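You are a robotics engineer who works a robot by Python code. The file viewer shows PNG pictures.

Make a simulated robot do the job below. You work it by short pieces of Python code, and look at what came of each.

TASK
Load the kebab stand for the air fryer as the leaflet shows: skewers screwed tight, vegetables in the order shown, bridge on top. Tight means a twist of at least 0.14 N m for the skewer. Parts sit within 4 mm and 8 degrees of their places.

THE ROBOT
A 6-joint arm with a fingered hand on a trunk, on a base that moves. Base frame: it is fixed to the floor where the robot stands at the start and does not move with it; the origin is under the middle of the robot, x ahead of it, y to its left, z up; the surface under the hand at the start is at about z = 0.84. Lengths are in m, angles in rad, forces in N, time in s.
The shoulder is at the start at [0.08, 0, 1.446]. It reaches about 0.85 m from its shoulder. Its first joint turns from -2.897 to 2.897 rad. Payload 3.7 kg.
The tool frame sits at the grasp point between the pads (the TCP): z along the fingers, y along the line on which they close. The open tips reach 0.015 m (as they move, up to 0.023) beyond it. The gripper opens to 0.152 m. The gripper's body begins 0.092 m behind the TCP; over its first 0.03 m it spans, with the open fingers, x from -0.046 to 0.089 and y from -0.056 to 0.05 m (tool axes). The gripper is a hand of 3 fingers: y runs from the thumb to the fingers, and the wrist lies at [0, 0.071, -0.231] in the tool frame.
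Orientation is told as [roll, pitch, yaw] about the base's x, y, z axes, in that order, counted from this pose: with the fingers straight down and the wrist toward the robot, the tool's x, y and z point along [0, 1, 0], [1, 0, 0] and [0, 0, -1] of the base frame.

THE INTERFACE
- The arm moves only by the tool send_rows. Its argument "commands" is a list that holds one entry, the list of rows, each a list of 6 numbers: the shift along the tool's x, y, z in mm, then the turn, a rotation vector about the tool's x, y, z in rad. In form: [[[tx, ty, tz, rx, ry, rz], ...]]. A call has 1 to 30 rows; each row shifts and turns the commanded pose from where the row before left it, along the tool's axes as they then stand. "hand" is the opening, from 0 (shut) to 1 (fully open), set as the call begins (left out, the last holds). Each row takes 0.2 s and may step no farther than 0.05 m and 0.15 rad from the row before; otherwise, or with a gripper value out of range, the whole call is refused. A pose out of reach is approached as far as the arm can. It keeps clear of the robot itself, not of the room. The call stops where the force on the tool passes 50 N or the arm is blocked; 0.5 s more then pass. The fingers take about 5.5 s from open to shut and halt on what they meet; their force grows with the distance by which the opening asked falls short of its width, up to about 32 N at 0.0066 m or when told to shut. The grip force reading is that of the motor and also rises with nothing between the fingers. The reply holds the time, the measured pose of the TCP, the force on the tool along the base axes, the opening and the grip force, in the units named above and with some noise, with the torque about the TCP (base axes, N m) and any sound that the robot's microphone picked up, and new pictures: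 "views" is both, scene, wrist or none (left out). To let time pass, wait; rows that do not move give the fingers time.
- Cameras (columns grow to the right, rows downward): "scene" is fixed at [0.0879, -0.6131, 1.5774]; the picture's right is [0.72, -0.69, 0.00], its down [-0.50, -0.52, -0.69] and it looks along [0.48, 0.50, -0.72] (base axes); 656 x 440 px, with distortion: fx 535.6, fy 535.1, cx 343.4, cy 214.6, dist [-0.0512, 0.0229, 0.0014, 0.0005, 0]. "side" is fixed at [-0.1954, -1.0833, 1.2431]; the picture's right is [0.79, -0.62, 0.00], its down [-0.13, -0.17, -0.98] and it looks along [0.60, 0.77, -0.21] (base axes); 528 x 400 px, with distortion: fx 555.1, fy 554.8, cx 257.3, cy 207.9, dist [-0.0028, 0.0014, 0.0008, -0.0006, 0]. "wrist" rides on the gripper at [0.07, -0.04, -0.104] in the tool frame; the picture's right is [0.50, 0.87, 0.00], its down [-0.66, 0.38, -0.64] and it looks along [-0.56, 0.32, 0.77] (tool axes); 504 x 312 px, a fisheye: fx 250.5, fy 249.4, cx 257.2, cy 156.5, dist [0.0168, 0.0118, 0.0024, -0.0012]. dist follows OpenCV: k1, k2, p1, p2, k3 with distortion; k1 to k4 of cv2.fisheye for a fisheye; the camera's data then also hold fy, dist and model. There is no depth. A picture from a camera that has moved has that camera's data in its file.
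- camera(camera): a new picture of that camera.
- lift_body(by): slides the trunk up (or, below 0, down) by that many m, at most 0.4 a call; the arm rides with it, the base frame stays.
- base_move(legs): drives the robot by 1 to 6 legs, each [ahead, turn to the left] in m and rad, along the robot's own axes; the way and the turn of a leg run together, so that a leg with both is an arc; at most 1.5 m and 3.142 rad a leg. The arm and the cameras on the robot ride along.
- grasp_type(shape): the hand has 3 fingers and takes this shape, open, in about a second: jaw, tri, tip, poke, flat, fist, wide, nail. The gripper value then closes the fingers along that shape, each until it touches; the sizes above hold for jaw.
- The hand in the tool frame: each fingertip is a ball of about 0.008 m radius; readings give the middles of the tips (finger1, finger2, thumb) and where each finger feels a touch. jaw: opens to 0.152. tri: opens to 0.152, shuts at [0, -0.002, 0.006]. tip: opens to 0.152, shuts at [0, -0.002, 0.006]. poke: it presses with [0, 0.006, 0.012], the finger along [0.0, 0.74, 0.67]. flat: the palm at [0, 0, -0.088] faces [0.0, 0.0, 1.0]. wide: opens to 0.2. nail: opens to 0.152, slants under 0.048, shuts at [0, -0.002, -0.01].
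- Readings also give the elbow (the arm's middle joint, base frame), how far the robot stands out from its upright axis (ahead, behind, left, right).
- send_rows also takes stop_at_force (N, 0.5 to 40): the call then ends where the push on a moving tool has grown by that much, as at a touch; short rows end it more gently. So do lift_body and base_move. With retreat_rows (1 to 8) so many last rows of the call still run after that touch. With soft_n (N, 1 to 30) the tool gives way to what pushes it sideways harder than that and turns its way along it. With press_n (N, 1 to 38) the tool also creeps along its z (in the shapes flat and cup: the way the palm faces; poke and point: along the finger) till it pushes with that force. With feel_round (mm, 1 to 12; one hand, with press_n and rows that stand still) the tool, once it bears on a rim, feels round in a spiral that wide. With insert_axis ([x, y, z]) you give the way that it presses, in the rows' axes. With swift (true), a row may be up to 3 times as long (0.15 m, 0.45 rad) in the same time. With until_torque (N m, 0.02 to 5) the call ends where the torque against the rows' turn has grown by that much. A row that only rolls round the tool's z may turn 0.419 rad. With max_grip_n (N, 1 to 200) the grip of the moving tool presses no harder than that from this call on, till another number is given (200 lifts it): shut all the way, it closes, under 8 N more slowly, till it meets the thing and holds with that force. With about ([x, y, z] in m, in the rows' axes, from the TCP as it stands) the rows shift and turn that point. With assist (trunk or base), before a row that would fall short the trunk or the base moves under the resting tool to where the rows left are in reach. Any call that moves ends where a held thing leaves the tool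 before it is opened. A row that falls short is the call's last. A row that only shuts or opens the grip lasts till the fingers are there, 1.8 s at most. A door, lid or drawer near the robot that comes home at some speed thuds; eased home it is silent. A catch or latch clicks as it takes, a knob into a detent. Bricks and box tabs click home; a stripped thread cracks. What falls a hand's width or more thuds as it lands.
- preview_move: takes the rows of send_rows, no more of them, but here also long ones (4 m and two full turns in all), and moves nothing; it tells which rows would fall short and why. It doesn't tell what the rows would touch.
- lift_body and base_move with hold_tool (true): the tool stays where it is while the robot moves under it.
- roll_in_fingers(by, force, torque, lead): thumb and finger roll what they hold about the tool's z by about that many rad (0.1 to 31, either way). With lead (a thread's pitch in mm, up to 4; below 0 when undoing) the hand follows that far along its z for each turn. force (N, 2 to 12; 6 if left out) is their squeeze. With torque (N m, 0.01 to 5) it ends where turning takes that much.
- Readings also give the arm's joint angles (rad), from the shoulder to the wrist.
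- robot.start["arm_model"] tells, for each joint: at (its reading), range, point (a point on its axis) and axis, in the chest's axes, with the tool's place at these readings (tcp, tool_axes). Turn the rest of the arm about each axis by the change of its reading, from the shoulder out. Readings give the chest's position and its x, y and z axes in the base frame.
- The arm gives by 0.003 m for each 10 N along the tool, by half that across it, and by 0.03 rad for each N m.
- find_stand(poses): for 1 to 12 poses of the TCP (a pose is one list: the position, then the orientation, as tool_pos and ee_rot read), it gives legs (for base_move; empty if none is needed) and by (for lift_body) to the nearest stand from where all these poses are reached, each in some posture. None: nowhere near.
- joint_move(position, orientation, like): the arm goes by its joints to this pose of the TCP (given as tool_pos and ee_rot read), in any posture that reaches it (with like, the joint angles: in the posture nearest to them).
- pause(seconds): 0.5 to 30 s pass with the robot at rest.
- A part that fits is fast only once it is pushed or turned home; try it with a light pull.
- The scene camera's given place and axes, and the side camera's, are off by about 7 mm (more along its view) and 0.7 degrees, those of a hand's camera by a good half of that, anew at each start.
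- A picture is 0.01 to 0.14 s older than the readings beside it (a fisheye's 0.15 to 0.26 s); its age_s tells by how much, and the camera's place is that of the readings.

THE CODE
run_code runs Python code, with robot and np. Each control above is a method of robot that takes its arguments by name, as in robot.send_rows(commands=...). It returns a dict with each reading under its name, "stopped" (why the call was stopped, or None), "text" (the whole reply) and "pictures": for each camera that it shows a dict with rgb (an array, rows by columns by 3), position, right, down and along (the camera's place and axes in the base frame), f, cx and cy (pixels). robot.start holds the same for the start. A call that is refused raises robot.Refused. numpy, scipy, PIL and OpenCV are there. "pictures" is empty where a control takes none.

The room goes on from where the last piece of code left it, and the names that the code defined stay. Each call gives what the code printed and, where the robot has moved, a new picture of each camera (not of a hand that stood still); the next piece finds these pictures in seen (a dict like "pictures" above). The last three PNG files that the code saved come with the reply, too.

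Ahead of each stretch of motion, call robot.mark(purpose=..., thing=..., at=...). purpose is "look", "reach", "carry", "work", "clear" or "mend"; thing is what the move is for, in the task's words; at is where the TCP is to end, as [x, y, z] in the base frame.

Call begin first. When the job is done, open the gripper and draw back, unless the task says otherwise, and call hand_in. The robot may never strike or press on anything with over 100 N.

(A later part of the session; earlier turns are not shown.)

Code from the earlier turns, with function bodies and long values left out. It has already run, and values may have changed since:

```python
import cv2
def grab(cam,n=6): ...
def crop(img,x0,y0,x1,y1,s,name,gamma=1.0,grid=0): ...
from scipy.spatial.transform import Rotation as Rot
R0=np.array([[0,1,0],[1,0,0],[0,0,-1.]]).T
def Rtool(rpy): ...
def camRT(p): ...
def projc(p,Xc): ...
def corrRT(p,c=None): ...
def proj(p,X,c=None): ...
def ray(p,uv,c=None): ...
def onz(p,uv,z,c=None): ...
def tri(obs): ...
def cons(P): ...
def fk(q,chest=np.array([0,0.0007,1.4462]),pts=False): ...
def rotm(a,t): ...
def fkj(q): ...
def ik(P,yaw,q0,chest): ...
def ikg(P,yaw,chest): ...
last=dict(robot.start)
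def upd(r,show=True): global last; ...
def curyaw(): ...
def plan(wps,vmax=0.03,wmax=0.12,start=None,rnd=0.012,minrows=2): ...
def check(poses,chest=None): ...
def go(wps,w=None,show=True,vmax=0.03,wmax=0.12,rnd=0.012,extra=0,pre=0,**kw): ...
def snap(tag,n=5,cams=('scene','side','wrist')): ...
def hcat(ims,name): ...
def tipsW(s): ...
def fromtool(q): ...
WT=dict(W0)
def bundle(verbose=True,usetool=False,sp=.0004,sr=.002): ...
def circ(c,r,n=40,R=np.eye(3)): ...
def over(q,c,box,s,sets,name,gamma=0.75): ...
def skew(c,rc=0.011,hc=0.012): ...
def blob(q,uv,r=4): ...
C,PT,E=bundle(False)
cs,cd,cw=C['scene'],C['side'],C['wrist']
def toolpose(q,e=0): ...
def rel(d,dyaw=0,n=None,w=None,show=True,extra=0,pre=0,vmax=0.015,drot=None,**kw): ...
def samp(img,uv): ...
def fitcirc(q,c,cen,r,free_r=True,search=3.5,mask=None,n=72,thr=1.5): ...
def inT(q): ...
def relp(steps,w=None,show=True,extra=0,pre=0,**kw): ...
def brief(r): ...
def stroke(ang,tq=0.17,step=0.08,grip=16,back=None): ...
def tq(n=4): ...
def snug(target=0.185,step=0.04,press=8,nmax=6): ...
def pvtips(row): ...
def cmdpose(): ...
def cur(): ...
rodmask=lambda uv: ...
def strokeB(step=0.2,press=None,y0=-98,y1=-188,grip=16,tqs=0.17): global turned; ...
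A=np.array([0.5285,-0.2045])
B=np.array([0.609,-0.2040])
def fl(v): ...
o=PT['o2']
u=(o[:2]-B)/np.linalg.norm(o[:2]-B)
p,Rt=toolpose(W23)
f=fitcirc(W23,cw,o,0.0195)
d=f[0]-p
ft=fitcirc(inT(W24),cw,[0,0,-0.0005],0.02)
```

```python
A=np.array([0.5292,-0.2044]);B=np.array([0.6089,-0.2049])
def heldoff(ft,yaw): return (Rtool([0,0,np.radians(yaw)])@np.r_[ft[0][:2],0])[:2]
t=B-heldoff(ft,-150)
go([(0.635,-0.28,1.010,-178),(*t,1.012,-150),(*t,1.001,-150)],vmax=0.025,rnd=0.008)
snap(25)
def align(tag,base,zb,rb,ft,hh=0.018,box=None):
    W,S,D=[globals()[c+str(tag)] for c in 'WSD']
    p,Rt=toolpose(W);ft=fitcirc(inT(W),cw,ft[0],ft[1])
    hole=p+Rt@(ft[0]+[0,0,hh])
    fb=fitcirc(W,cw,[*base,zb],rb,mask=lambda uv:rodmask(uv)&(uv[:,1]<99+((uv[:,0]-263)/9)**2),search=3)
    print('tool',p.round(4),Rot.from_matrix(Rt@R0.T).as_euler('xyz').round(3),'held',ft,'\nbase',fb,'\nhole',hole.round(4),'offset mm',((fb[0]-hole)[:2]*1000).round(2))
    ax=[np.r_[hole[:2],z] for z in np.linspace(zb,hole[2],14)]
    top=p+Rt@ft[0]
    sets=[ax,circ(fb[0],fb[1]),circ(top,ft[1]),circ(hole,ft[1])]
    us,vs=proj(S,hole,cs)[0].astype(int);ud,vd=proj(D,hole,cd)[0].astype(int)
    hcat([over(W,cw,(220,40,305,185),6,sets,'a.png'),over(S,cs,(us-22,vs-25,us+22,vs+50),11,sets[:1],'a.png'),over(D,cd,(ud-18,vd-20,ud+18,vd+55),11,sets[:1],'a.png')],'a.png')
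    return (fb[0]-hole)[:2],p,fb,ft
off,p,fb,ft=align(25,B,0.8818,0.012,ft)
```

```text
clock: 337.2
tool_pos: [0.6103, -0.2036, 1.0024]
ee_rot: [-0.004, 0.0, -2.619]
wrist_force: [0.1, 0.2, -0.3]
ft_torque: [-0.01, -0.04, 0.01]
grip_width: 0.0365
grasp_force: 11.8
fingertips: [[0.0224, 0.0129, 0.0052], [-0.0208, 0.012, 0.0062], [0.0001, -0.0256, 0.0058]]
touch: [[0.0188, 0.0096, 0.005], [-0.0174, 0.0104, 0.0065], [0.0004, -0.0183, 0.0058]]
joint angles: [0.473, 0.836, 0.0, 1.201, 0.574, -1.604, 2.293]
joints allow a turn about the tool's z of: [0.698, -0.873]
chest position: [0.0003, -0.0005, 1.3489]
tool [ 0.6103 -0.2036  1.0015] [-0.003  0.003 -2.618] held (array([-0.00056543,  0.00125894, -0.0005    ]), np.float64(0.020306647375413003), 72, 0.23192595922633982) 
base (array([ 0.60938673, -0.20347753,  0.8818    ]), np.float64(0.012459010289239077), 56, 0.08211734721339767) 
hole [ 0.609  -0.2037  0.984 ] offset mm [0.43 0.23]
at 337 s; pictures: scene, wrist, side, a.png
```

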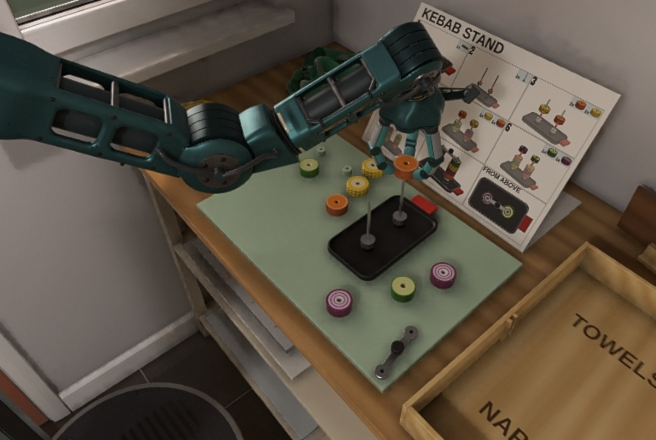

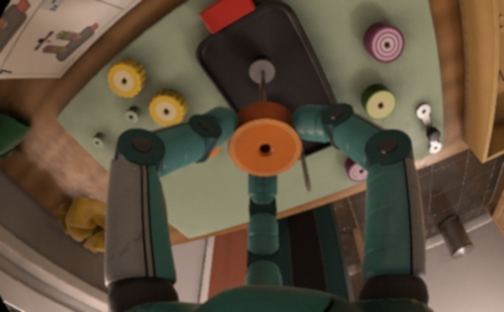

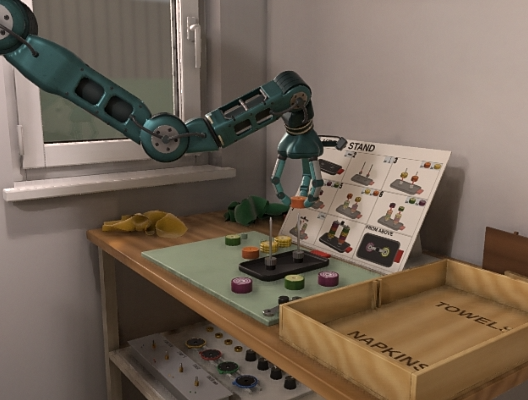

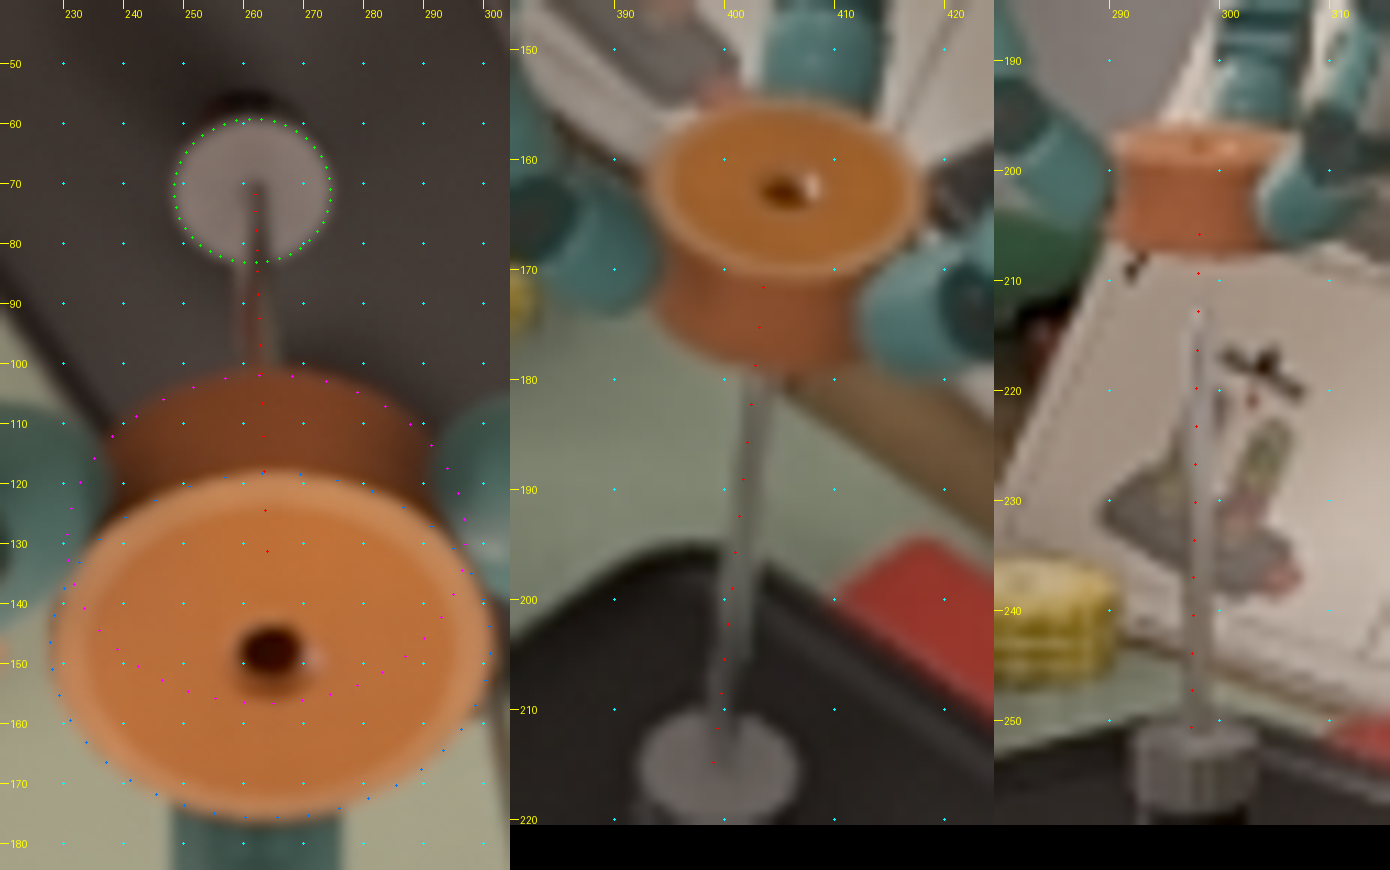

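```python
def thread(off,p,zend,f=5):
    dz=(zend-p[2])*1000-1.0
    st_=[(off[0]*500,off[1]*500,-3)]*2+[(0,0,-3.5)]*4;rem=dz+20+4
    n=max(1,int(np.ceil(-rem/5)));st_+=[(0,0,rem/n)]*n+[(0,0,-2),(0,0,-1),(0,0,-1)]
    return relp(st_,stop_at_force=f)
thread([0,0.0004],p,0.8818+0.0175)
snap(26)
p,Rt=toolpose(W26);print(p,cmdpose()[0])
def show(tag):
    W,S,D=[globals()[c+str(tag)] for c in 'WSD']
    hcat([crop(W['rgb'],210,70,320,250,4,'a.png',0.7,10),crop(S['rgb'],345,160,425,260,7,'a.png',0.7,10),crop(D['rgb'],252,195,318,275,9,'a.png',0.7,10)],'a.png')
show(26)
```

```text
clock: 342.8
tool_pos: [0.6105, -0.2047, 0.9001]
ee_rot: [-0.004, 0.0, -2.619]
wrist_force: [-2.3, 0.2, 0.8]
ft_torque: [0.03, 0.02, 0.0]
grip_width: 0.0377
grasp_force: 11.6
fingertips: [[0.0224, 0.0129, 0.0052], [-0.0214, 0.0123, 0.007], [-0.0001, -0.025, 0.0049]]
touch: [[0.0181, 0.0098, 0.0043], [-0.0165, 0.0101, 0.0068], [0.0007, -0.0192, 0.0039]]
joint angles: [0.475, 0.773, 0.0, 0.932, 0.593, -1.328, 2.112]
joints allow a turn about the tool's z of: [0.698, -0.524]
chest position: [-0.0011, 0.001, 1.3488]
[ 0.61033067 -0.20517415  0.89974949] [ 0.6103242  -0.20437454  0.89936672]
at 343 s; pictures: scene, wrist, side, a.png
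```

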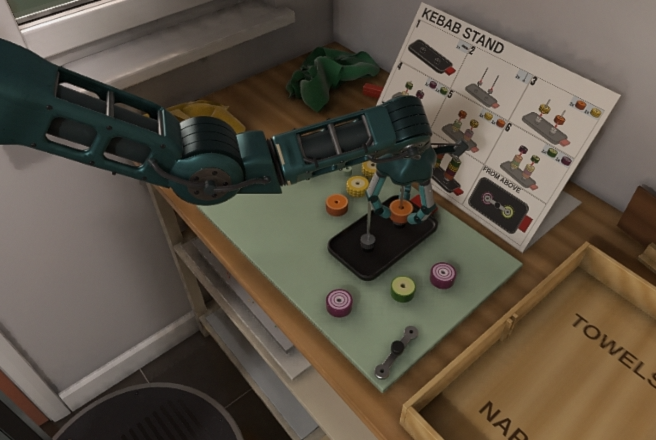

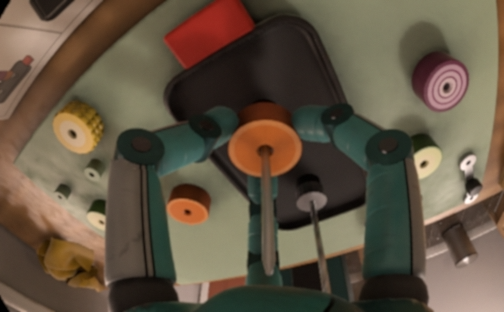

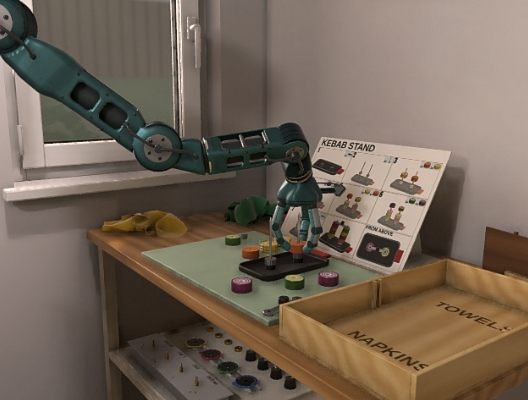

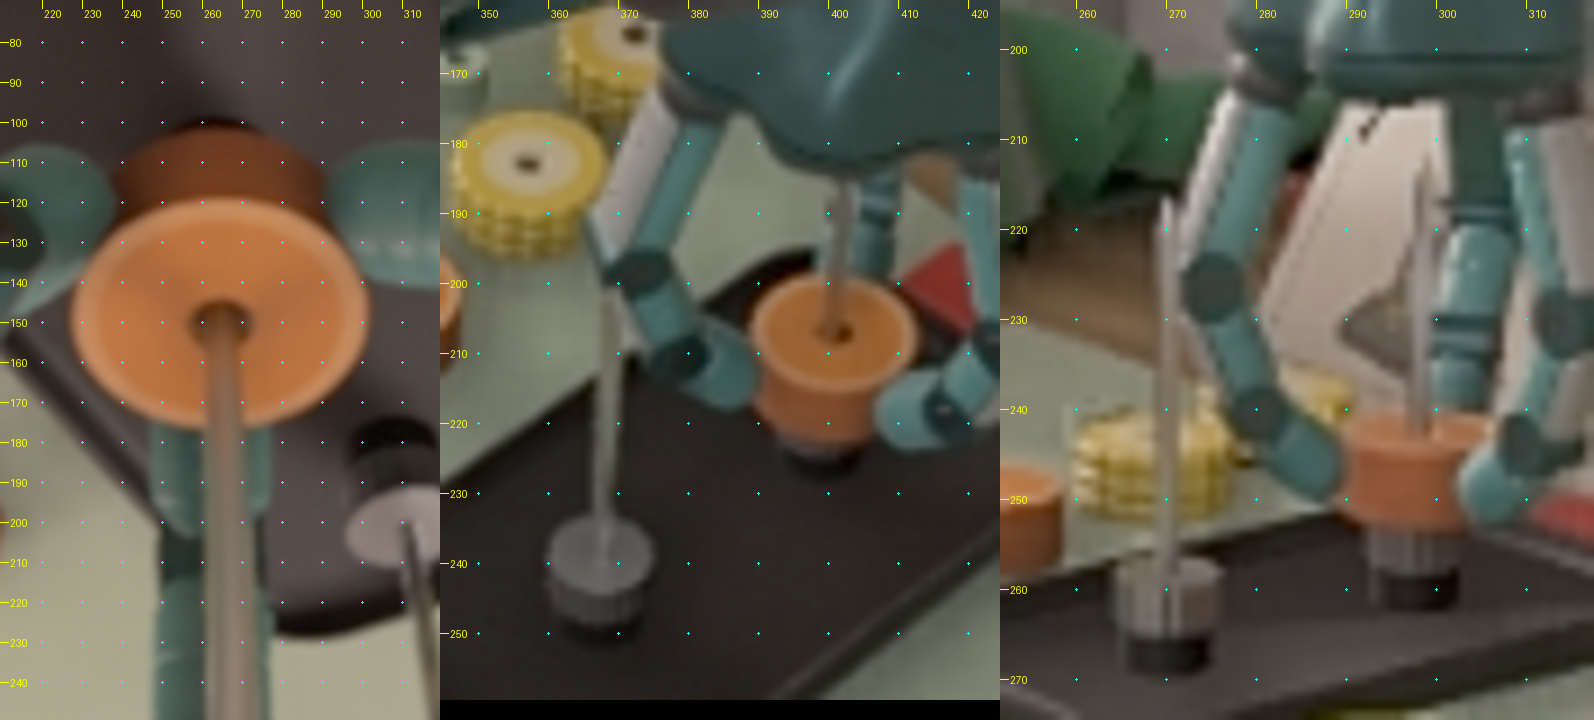

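```python
def release(thing,X,w):
    robot.mark(purpose='clear',thing=thing,at=fl([*X,1.003]))
    brief(upd(robot.send_rows(commands=[[[0.]*6]],hand=w/0.152),False))
def lookveg(tag,key,r):
    snap(tag);W=globals()['W%s'%tag];S=globals()['S%s'%tag];D=globals()['D%s'%tag];o=PT[key]
    p,Rt=toolpose(W);print(p.round(4),Rot.from_matrix(Rt@R0.T).as_euler('xyz').round(3))
    f=fitcirc(W,cw,o,r);print(f,o,'offset',((f[0]-p)[:2]*1000).round(1))
    tp=[circ(np.r_[(f[0]+Rt@np.array(t))[:2],o[2]-0.003],0.0085,20) for t in last['fingertips']]
    hcat([over(W,cw,(170,50,360,220),4.5,[circ(f[0],f[1]),[np.r_[p[:2],o[2]]],circ(f[0]-[0,0,0.018],f[1]),np.vstack(tp)],'a.png'),crop(D['rgb'],252,195,318,275,9,'a.png',0.7,10)],'a.png')
    return f,p
release('carrot slice',B,0.050)
o=PT['y1'];pc=cmdpose()[0];u=(o[:2]-B)/np.linalg.norm(o[:2]-B)
robot.mark(purpose='reach',thing='corn slice',at=fl([*o[:2],0.870]))
go([(*pc[:2],1.003,-148),(*(B+u*0.075),0.999,-140),(*o[:2],0.94,-136),(*o[:2],0.895,-136)],vmax=0.028,rnd=0.009)
f,p=lookveg(27,'y1',0.021)
```

```text
{'clock': 344.6, 'tool_pos': [0.6107, -0.205, 0.8997], 'ee_rot': [-0.002, 0.0, -2.619], 'wrist_force': [-0.5, 0.1, -0.1], 'mean force': [-0.59, 0.36, 0.46], 'ft_torque': [0.0, -0.02, 0.0], 'grip_width': 0.0498, 'grasp_force': 0.0, 'stopped': None} ["joints allow a turn about the tool's z of: [0.698, -0.524]"]
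clock: 347.6
tool_pos: [0.6236, -0.0852, 0.8957]
ee_rot: [-0.006, 0.002, -2.376]
wrist_force: [1.2, 0.4, 0.6]
ft_torque: [0.0, -0.06, -0.03]
grip_width: 0.0496
grasp_force: 0.0
fingertips: [[0.0286, 0.0158, 0.0056], [-0.029, 0.0171, 0.0059], [-0.0005, -0.033, 0.0063]]
joint angles: [0.267, 0.7, 0.0, 1.063, 0.6, -1.393, 2.115]
joints allow a turn about the tool's z of: [0.698, -0.698]
chest position: [-0.0003, 0.0005, 1.3487]
[ 0.6235 -0.0847  0.8966] [-0.006  0.003 -2.377]
(array([ 0.62205957, -0.08586032,  0.87021553]), np.float64(0.020102542487927057), 63, 0.1504884641797516) [ 0.62219784 -0.08590706  0.87021553] offset [-1.4 -1.2]
at 348 s; pictures: scene, wrist, side, a.png
```

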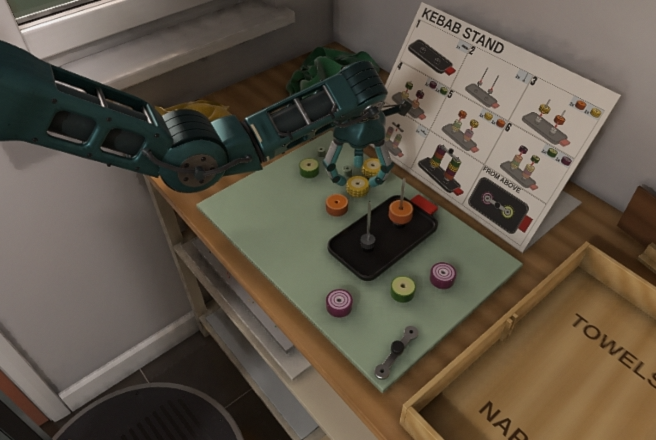

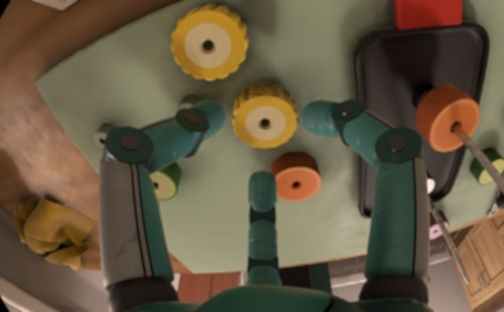

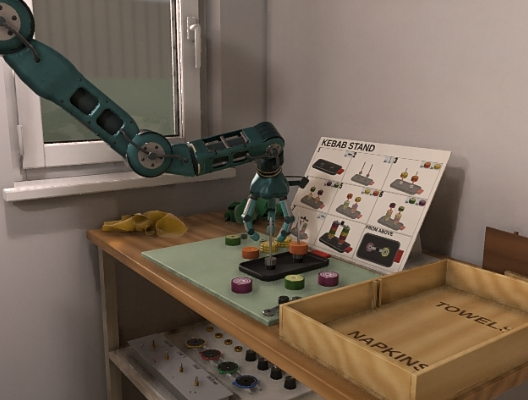

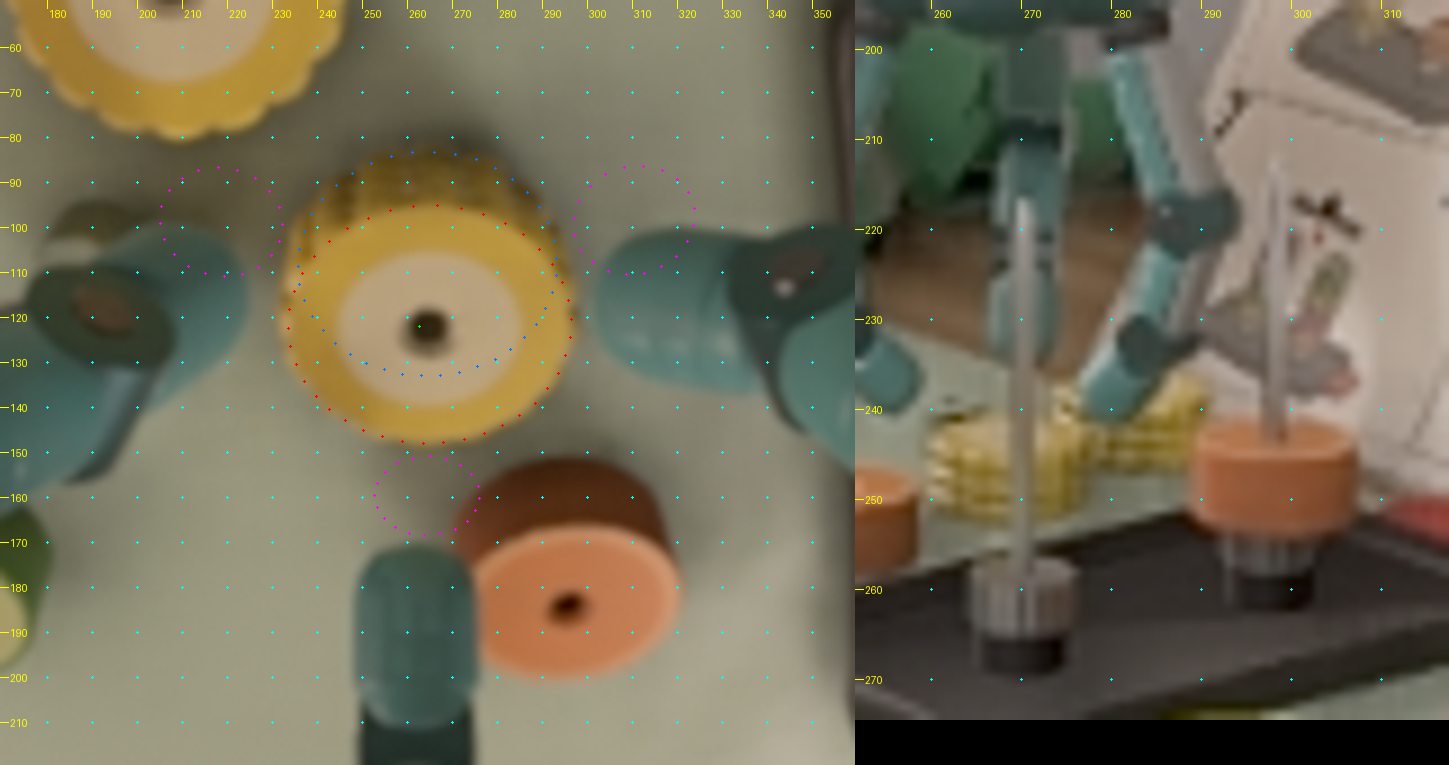

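```python
def pick(f,p,thing,X,zplace,zt=0.8698,wr=(0.031,0.044)):
    d=f[0]-p;d[2]=zt-p[2];d*=1000
    r=relp([(d[0]/2,d[1]/2,d[2]/5)]*2+[(0,0,d[2]/5)]*3,stop_at_force=4,show=False);brief(r)
    assert not r['stopped']
    r=upd(robot.send_rows(commands=[[[0.]*6]],hand=0,max_grip_n=12),False);brief(r);print(r.get('touch'))
    assert wr[0]<r['grip_width']<wr[1] and r['grasp_force']>5
    W=grab('wrist',4);p,Rt=toolpose(W);z=(p[2]+r['tool_pos'][2]+zt)/3-0.8702
    ft=fitcirc(inT(W),cw,[0,0,z],f[1]);print('held',ft)
    robot.mark(purpose='carry',thing=thing,at=fl([*X,zplace]))
    return ft
def carry(X,yaw,ft,mid=0.3,zlift=0.905):
    pc,Rc=cmdpose();y0=np.degrees(curyaw());t=X-heldoff(ft,yaw);L=np.linalg.norm(t-pc[:2]);k=max(0,1-0.075/L)
    return go([(*pc[:2],zlift,y0),(*(pc[:2]+(t-pc[:2])*k),1.006,y0+(yaw-y0)*0.7),(*t,1.011,yaw),(*t,1.001,yaw)],vmax=0.026,rnd=0.008,show=False)
ft=pick(f,p,'corn slice',A,0.900)
brief(carry(A,-155,ft))
snap(28)
off,p,fb,ft=align(28,A,0.8818,0.012,ft)
```

```text
{'clock': 349.1, 'tool_pos': [0.6194, -0.0854, 0.8691], 'ee_rot': [-0.006, 0.002, -2.377], 'wrist_force': [0.5, 0.5, 0.0], 'mean force': None, 'ft_torque': [0.0, -0.04, -0.02], 'grip_width': 0.0495, 'grasp_force': 0.1, 'stopped': None} ["joints allow a turn about the tool's z of: [0.698, -0.524]"]
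{'clock': 350.2, 'tool_pos': [0.6197, -0.0854, 0.8688], 'ee_rot': [-0.006, 0.002, -2.377], 'wrist_force': [0.1, 0.2, 0.0], 'mean force': [-0.14, -0.01, 0.29], 'ft_torque': [-0.02, 0.04, -0.03], 'grip_width': 0.0393, 'grasp_force': 11.6, 'stopped': None} ["joints allow a turn about the tool's z of: [0.698, -0.524]"]
[[0.0197, 0.0117, 0.0041], [-0.0179, 0.0122, 0.0058], [-0.0003, -0.0201, 0.0054]]
held (array([-0.00201568,  0.00230959, -0.00132243]), np.float64(0.02074460352585834), 71, 0.25762261434676764)
{'clock': 353.2, 'tool_pos': [0.5328, -0.2064, 1.0009], 'ee_rot': [0.001, -0.002, -2.709], 'wrist_force': [0.5, 0.1, -0.6], 'mean force': None, 'ft_torque': [-0.03, -0.02, 0.02], 'grip_width': 0.0391, 'grasp_force': 12.1, 'stopped': None} ["joints allow a turn about the tool's z of: [0.698, -0.524]"]
tool [ 0.532  -0.2042  1.0005] [ 0.002 -0.001 -2.71 ] held (array([-0.00225988,  0.00290795, -0.00132243]), np.float64(0.02055926988647159), 64, 0.38217581153992425) 
base (array([ 0.5294278, -0.2029924,  0.8818   ]), np.float64(0.01260033253739183), 57, 0.13764612205354815) 
hole [ 0.5284 -0.2034  0.9838] offset mm [1.03 0.42]
at 353 s; pictures: scene, wrist, side, a.png
```

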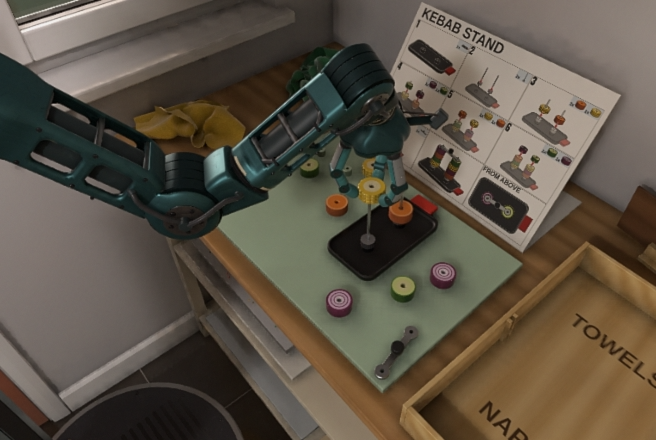

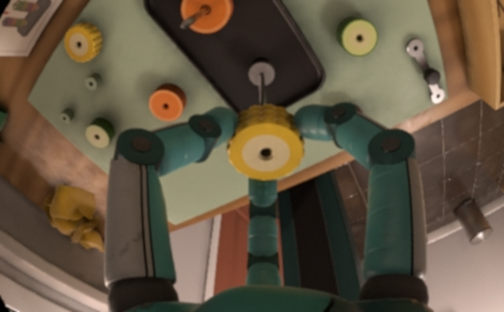

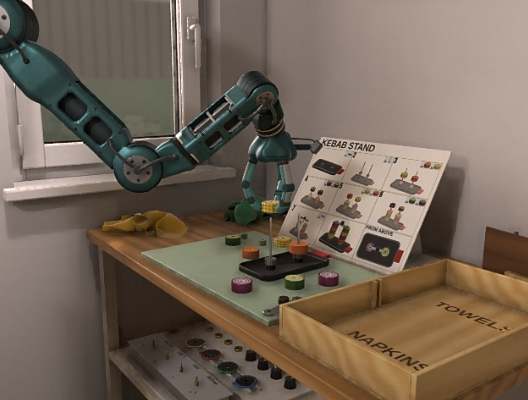

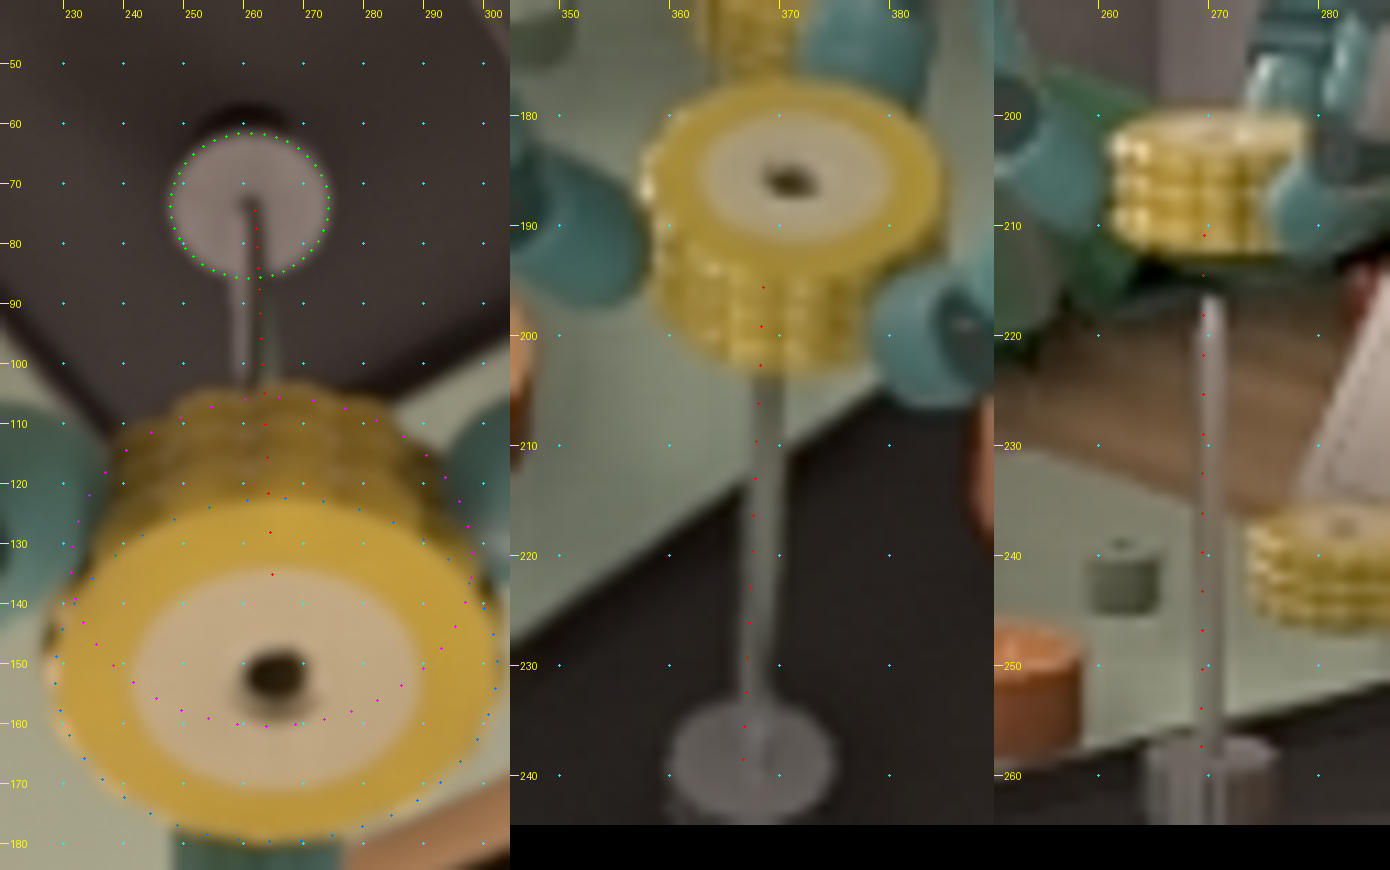

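```python
def fuse(tag,X,off,ft,zb,rb):
    W,S=[globals()[c+str(tag)] for c in 'WS'];p,Rt=toolpose(W);top=p+Rt@ft[0]
    fs=fitcirc(S,cs,top,ft[1],search=2.5)
    fs0=fitcirc(S,cs,[*X,zb],rb,search=1.5,free_r=False)
    T=corrRT(S,cs)[1];v=(top-T)[:2];v/=np.linalg.norm(v);ls=np.array([v[1],-v[0]])
    lw=corrRT(W,cw)[0][:2,0];lw=lw/np.linalg.norm(lw);rw=np.array([-lw[1],lw[0]])
    ds=(fs0[0]-fs[0])[:2]@ls
    M=np.array([lw/0.3,rw/1.2,ls/0.6]);b=np.array([off@lw/0.3,off@rw/1.2,ds/0.6])
    d=np.linalg.lstsq(M,b,rcond=None)[0]
    print('scene held',fs,'base',fs0,'lateral mm',round(ds*1000,2),'fused',(d*1000).round(2));return d
d=fuse(28,A,off,ft,0.8818,0.012)
assert np.linalg.norm(d-np.array([-0.0011,0.0019]))<0.0012
thread(d,p,0.8818+0.017)
snap(29);show(29)
```

```text
scene held (array([ 0.53286276, -0.20324087,  1.00184894]), np.float64(0.02084366588689686), 70, 0.1854804850697564) base (array([ 0.52907917, -0.20454498,  0.8818    ]), 0.012, 72, 0.22944306908011453) lateral mm -1.62 fused [-0.29  1.37]
clock: 358.7
tool_pos: [0.5313, -0.2034, 0.8984]
ee_rot: [0.002, -0.001, -2.704]
wrist_force: [0.2, 0.2, -0.4]
ft_torque: [-0.01, -0.02, 0.01]
grip_width: 0.0385
grasp_force: 12.0
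fingertips: [[0.0237, 0.0145, 0.0048], [-0.0236, 0.0137, 0.0052], [-0.0002, -0.0256, 0.0068]]
touch: [[0.0191, 0.0125, 0.005], [-0.0176, 0.0114, 0.0041], [-0.0004, -0.0193, 0.0054]]
joint angles: [0.543, 0.503, 0.0, 1.438, 0.562, -1.513, 2.253]
joints allow a turn about the tool's z of: [0.698, -1.047]
chest position: [-0.0003, 0.0004, 1.3486]
at 359 s; pictures: scene, wrist, side, a.png
```

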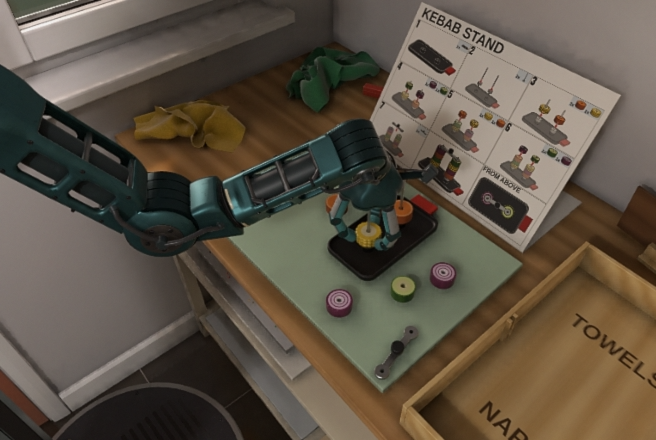

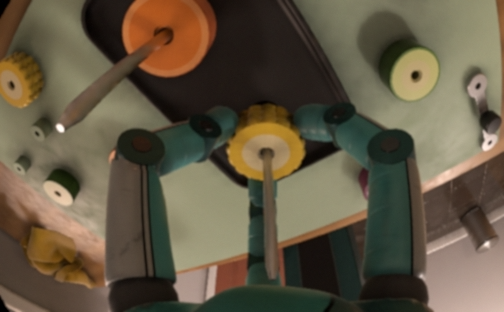

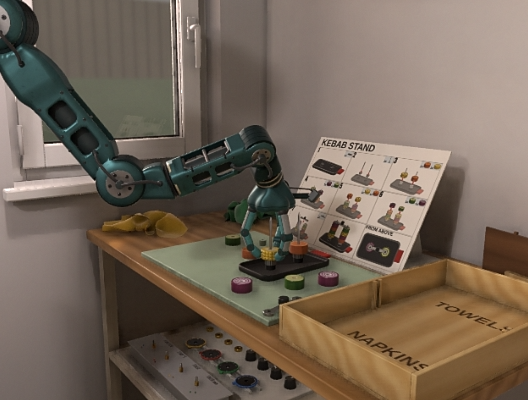

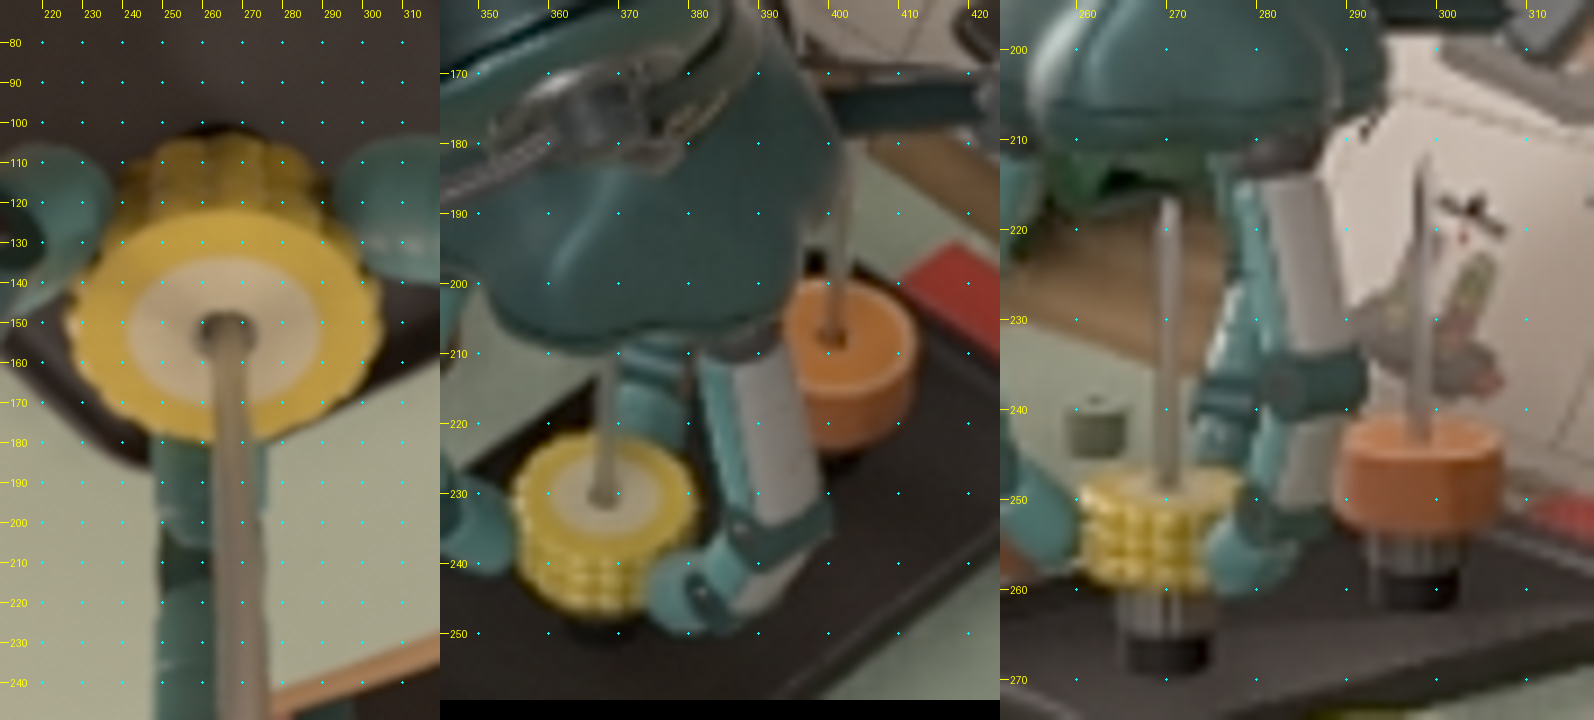

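```python
ys=list(range(-215,-99,5));ch=np.array(last['chest position'])
print('      '+''.join('|' if y%30==0 else ' ' for y in ys))
for nm in ('p2','g2','y2','o1','g1','p1','brk'):
    s=''
    for y in ys:
        q,e,m=ikg([*PT[nm][:2],0.868],np.radians(y),ch); s+='x' if e>1e-4 else ('-' if m<0.03 else str(min(9,int(m*10))))
    print(f'{nm:6s}'+s)
def approach(key,thing,yaw,w=None,ztop=1.003):
    o=PT[key];pc=cmdpose()[0];y0=np.degrees(curyaw());L=np.linalg.norm(o[:2]-pc[:2]);u=(o[:2]-pc[:2])/L
    robot.mark(purpose='reach',thing=thing,at=fl([*o[:2],0.870]))
    brief(go([(*pc[:2],ztop,y0),(*(pc[:2]+u*0.075),0.999,y0+(yaw-y0)*0.45),(*o[:2],0.935,yaw),(*o[:2],0.895,yaw)],vmax=0.028,rnd=0.009,w=w,show=False))
release('corn slice',A,0.050)
approach('p2','onion slice',-182)
f,p=lookveg(30,'p2',0.020)
```

```text
|     |     |     |    
p2    --023456542xxxxxxxxxxxxx
g2    --01234566665544433333xx
y2    -------0124544xxxxxxxxxx
o1    -------01234565554433322
g1    ----------12345666555443
p1    --11234554433222110-----
brk   123456665544433222211111
{'clock': 359.9, 'tool_pos': [0.5314, -0.2034, 0.8984], 'ee_rot': [0.002, -0.001, -2.704], 'wrist_force': [0.5, -0.5, 0.1], 'mean force': [-0.11, 0.14, -0.13], 'ft_torque': [-0.02, -0.01, 0.0], 'grip_width': 0.05, 'grasp_force': 0.1, 'stopped': None} ["joints allow a turn about the tool's z of: [0.698, -1.047]"]
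{'clock': 362.8, 'tool_pos': [0.5741, -0.3327, 0.8946], 'ee_rot': [-0.004, 0.002, 3.11], 'wrist_force': [-0.6, -1.0, -0.3], 'mean force': None, 'ft_torque': [0.03, 0.0, 0.04], 'grip_width': 0.0504, 'grasp_force': 0.1, 'stopped': None} ["joints allow a turn about the tool's z of: [0.349, -0.349]"]
[ 0.5753 -0.3336  0.8934] [-0.003  0.003  3.113]
(array([ 0.57699395, -0.33554314,  0.87011526]), np.float64(0.017960897844771617), 51, 0.33476721986879754) [ 0.57499529 -0.33256132  0.87011526] offset [ 1.7 -1.9]
at 363 s; pictures: scene, wrist, side, a.png
```

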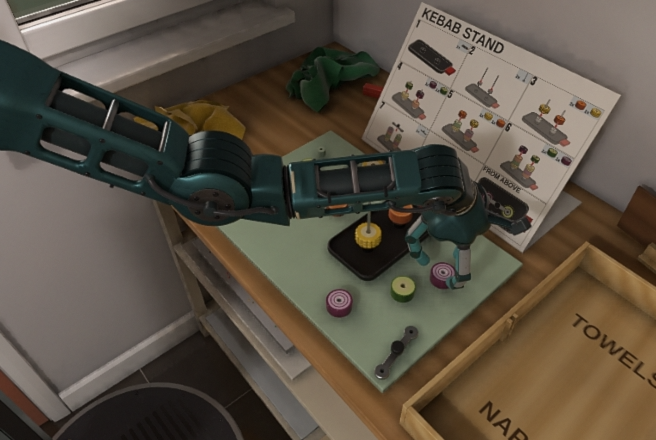

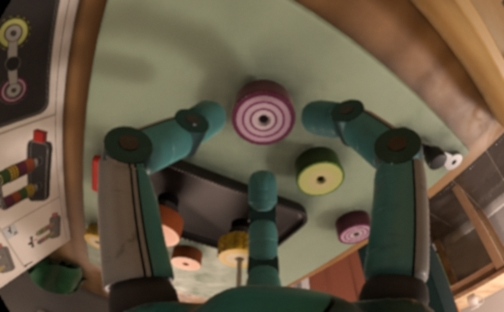

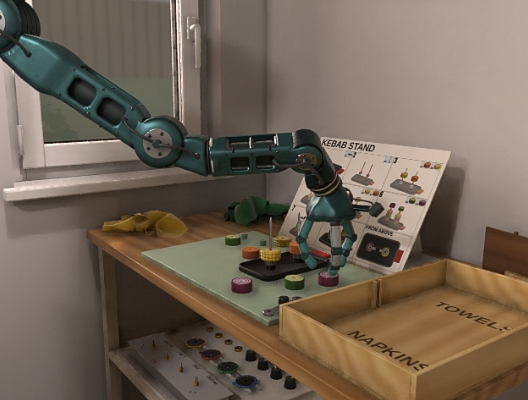

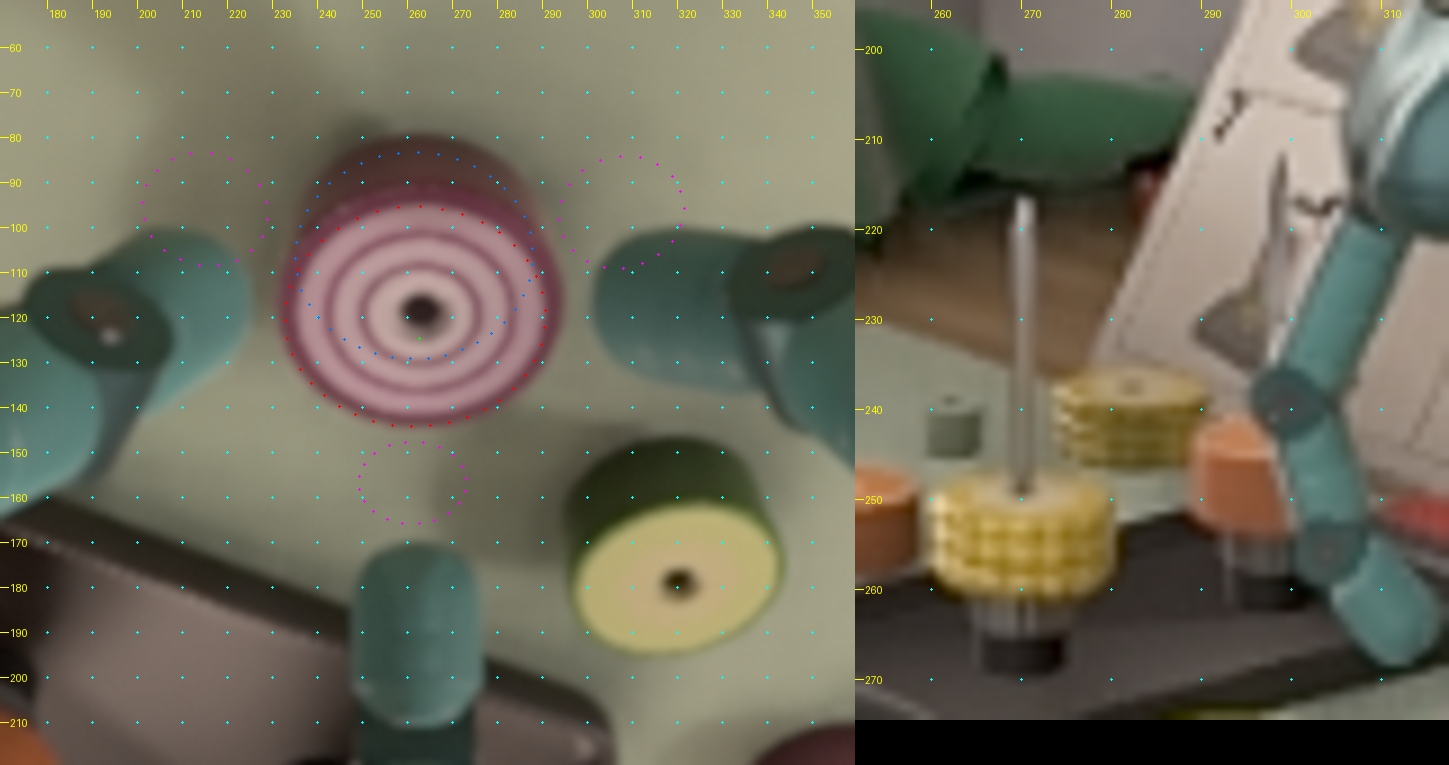

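```python
def fitveg(q,c,cen,r,br=6):
    uv=proj(q,cen,c)[0];g=cv2.GaussianBlur(q['rgb'].mean(2),(0,0),2.0)
    yy,xx=np.mgrid[:g.shape[0],:g.shape[1]];i=np.argmin(np.where(np.hypot(xx-uv[0],yy-uv[1])<11,g,999));v,u=np.unravel_index(i,g.shape)
    b=blob(q,(u,v),br);c0=onz(q,(b[0],b[1]+0.7),cen[2],c)
    return fitcirc(q,c,c0,r,search=1.8)
f=fitveg(W30,cw,PT['p2'],0.0172);print(f,((f[0]-p)[:2]*1000).round(1))
def pick(f,p,thing,X,zplace,zt=0.8703,wr=(0.031,0.044)):
    d=f[0]-p;d[2]=zt-(p[2]+last['tool_pos'][2]+0.895)/3;d*=1000
    r=relp([(d[0]/2,d[1]/2,d[2]/5)]*2+[(0,0,d[2]/5)]*3,stop_at_force=4,show=False);brief(r)
    assert not r['stopped']
    r=upd(robot.send_rows(commands=[[[0.]*6]],hand=0,max_grip_n=12),False);brief(r);print(r.get('touch'))
    assert wr[0]<r['grip_width']<wr[1] and r['grasp_force']>5
    W=grab('wrist',4);ft=fitveg(inT(W),cw,[0,0,0],f[1],7)
    # slide along the sight line to the middle of the three fingertips
    T=corrRT(WT,cw)[1];m=np.mean(r['fingertips'],0)[:2];v=ft[0]-T;k=((m-T[:2])@v[:2])/(v[:2]@v[:2]);k=1+0.75*(k-1)
    ft=(T+k*v,ft[1]*k)+ft[2:];print('held',ft,m)
    robot.mark(purpose='carry',thing=thing,at=fl([*X,zplace]))
    return ft
ft=pick(f,p,'onion slice',B,0.918)
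brief(carry(B,-150,ft))
snap(31)
off,p,fb,ft=align(31,B,0.8998,0.020,ft)
d=fuse(31,B,off,ft,0.8998,0.020)
```

```text
(array([ 0.57696736, -0.33696241,  0.87011526]), np.float64(0.016840925072857203), 72, 0.08580820919473497) [ 1.7 -3.4]
{'clock': 364.2, 'tool_pos': [0.5773, -0.3356, 0.8708], 'ee_rot': [-0.004, 0.002, 3.11], 'wrist_force': [-0.2, 0.5, 0.6], 'mean force': None, 'ft_torque': [0.02, -0.02, 0.01], 'grip_width': 0.0504, 'grasp_force': 0.0, 'stopped': None} ["joints allow a turn about the tool's z of: [0.349, -0.175]"]
{'clock': 365.6, 'tool_pos': [0.5772, -0.3356, 0.8708], 'ee_rot': [-0.001, 0.002, 3.11], 'wrist_force': [-0.3, -0.3, 0.3], 'mean force': [0.05, 0.02, -0.12], 'ft_torque': [-0.02, -0.02, -0.01], 'grip_width': 0.0379, 'grasp_force': 11.9, 'stopped': None} ["joints allow a turn about the tool's z of: [0.349, -0.175]"]
[[0.0179, 0.01, 0.0053], [-0.0178, 0.0092, 0.005], [0.0, -0.0195, 0.0063]]
held (array([-0.00010736,  0.00056264, -0.00168902]), np.float64(0.017431722252807137), 72, 0.07730805707350863) [0.00006667 0.        ]
{'clock': 368.2, 'tool_pos': [0.6102, -0.2048, 1.0031], 'ee_rot': [-0.001, 0.004, -2.617], 'wrist_force': [0.1, -0.2, 0.3], 'mean force': None, 'ft_torque': [0.0, 0.0, -0.01], 'grip_width': 0.0379, 'grasp_force': 11.9, 'stopped': None} ["joints allow a turn about the tool's z of: [0.698, -1.047]"]
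tool [ 0.6103 -0.2051  1.002 ] [-0.     0.004 -2.616] held (array([-0.00010695,  0.0005719 , -0.00168902]), np.float64(0.017437184518954332), 72, 0.07771303554036484) 
base (array([ 0.61271039, -0.20291819,  0.8998    ]), np.float64(0.02007336998486984), 63, 0.15686127518037626) 
hole [ 0.6098 -0.2053  0.9856] offset mm [2.9  2.34]
scene held (array([ 0.60953553, -0.20525861,  1.00364276]), np.float64(0.01756467341278658), 68, 0.13244805561874268) base (array([ 0.61026356, -0.20464777,  0.8998    ]), 0.02, 71, 0.15067031658972768) lateral mm -0.03 fused [2.92 2.32]
at 368 s; pictures: scene, wrist, side, a.png
```

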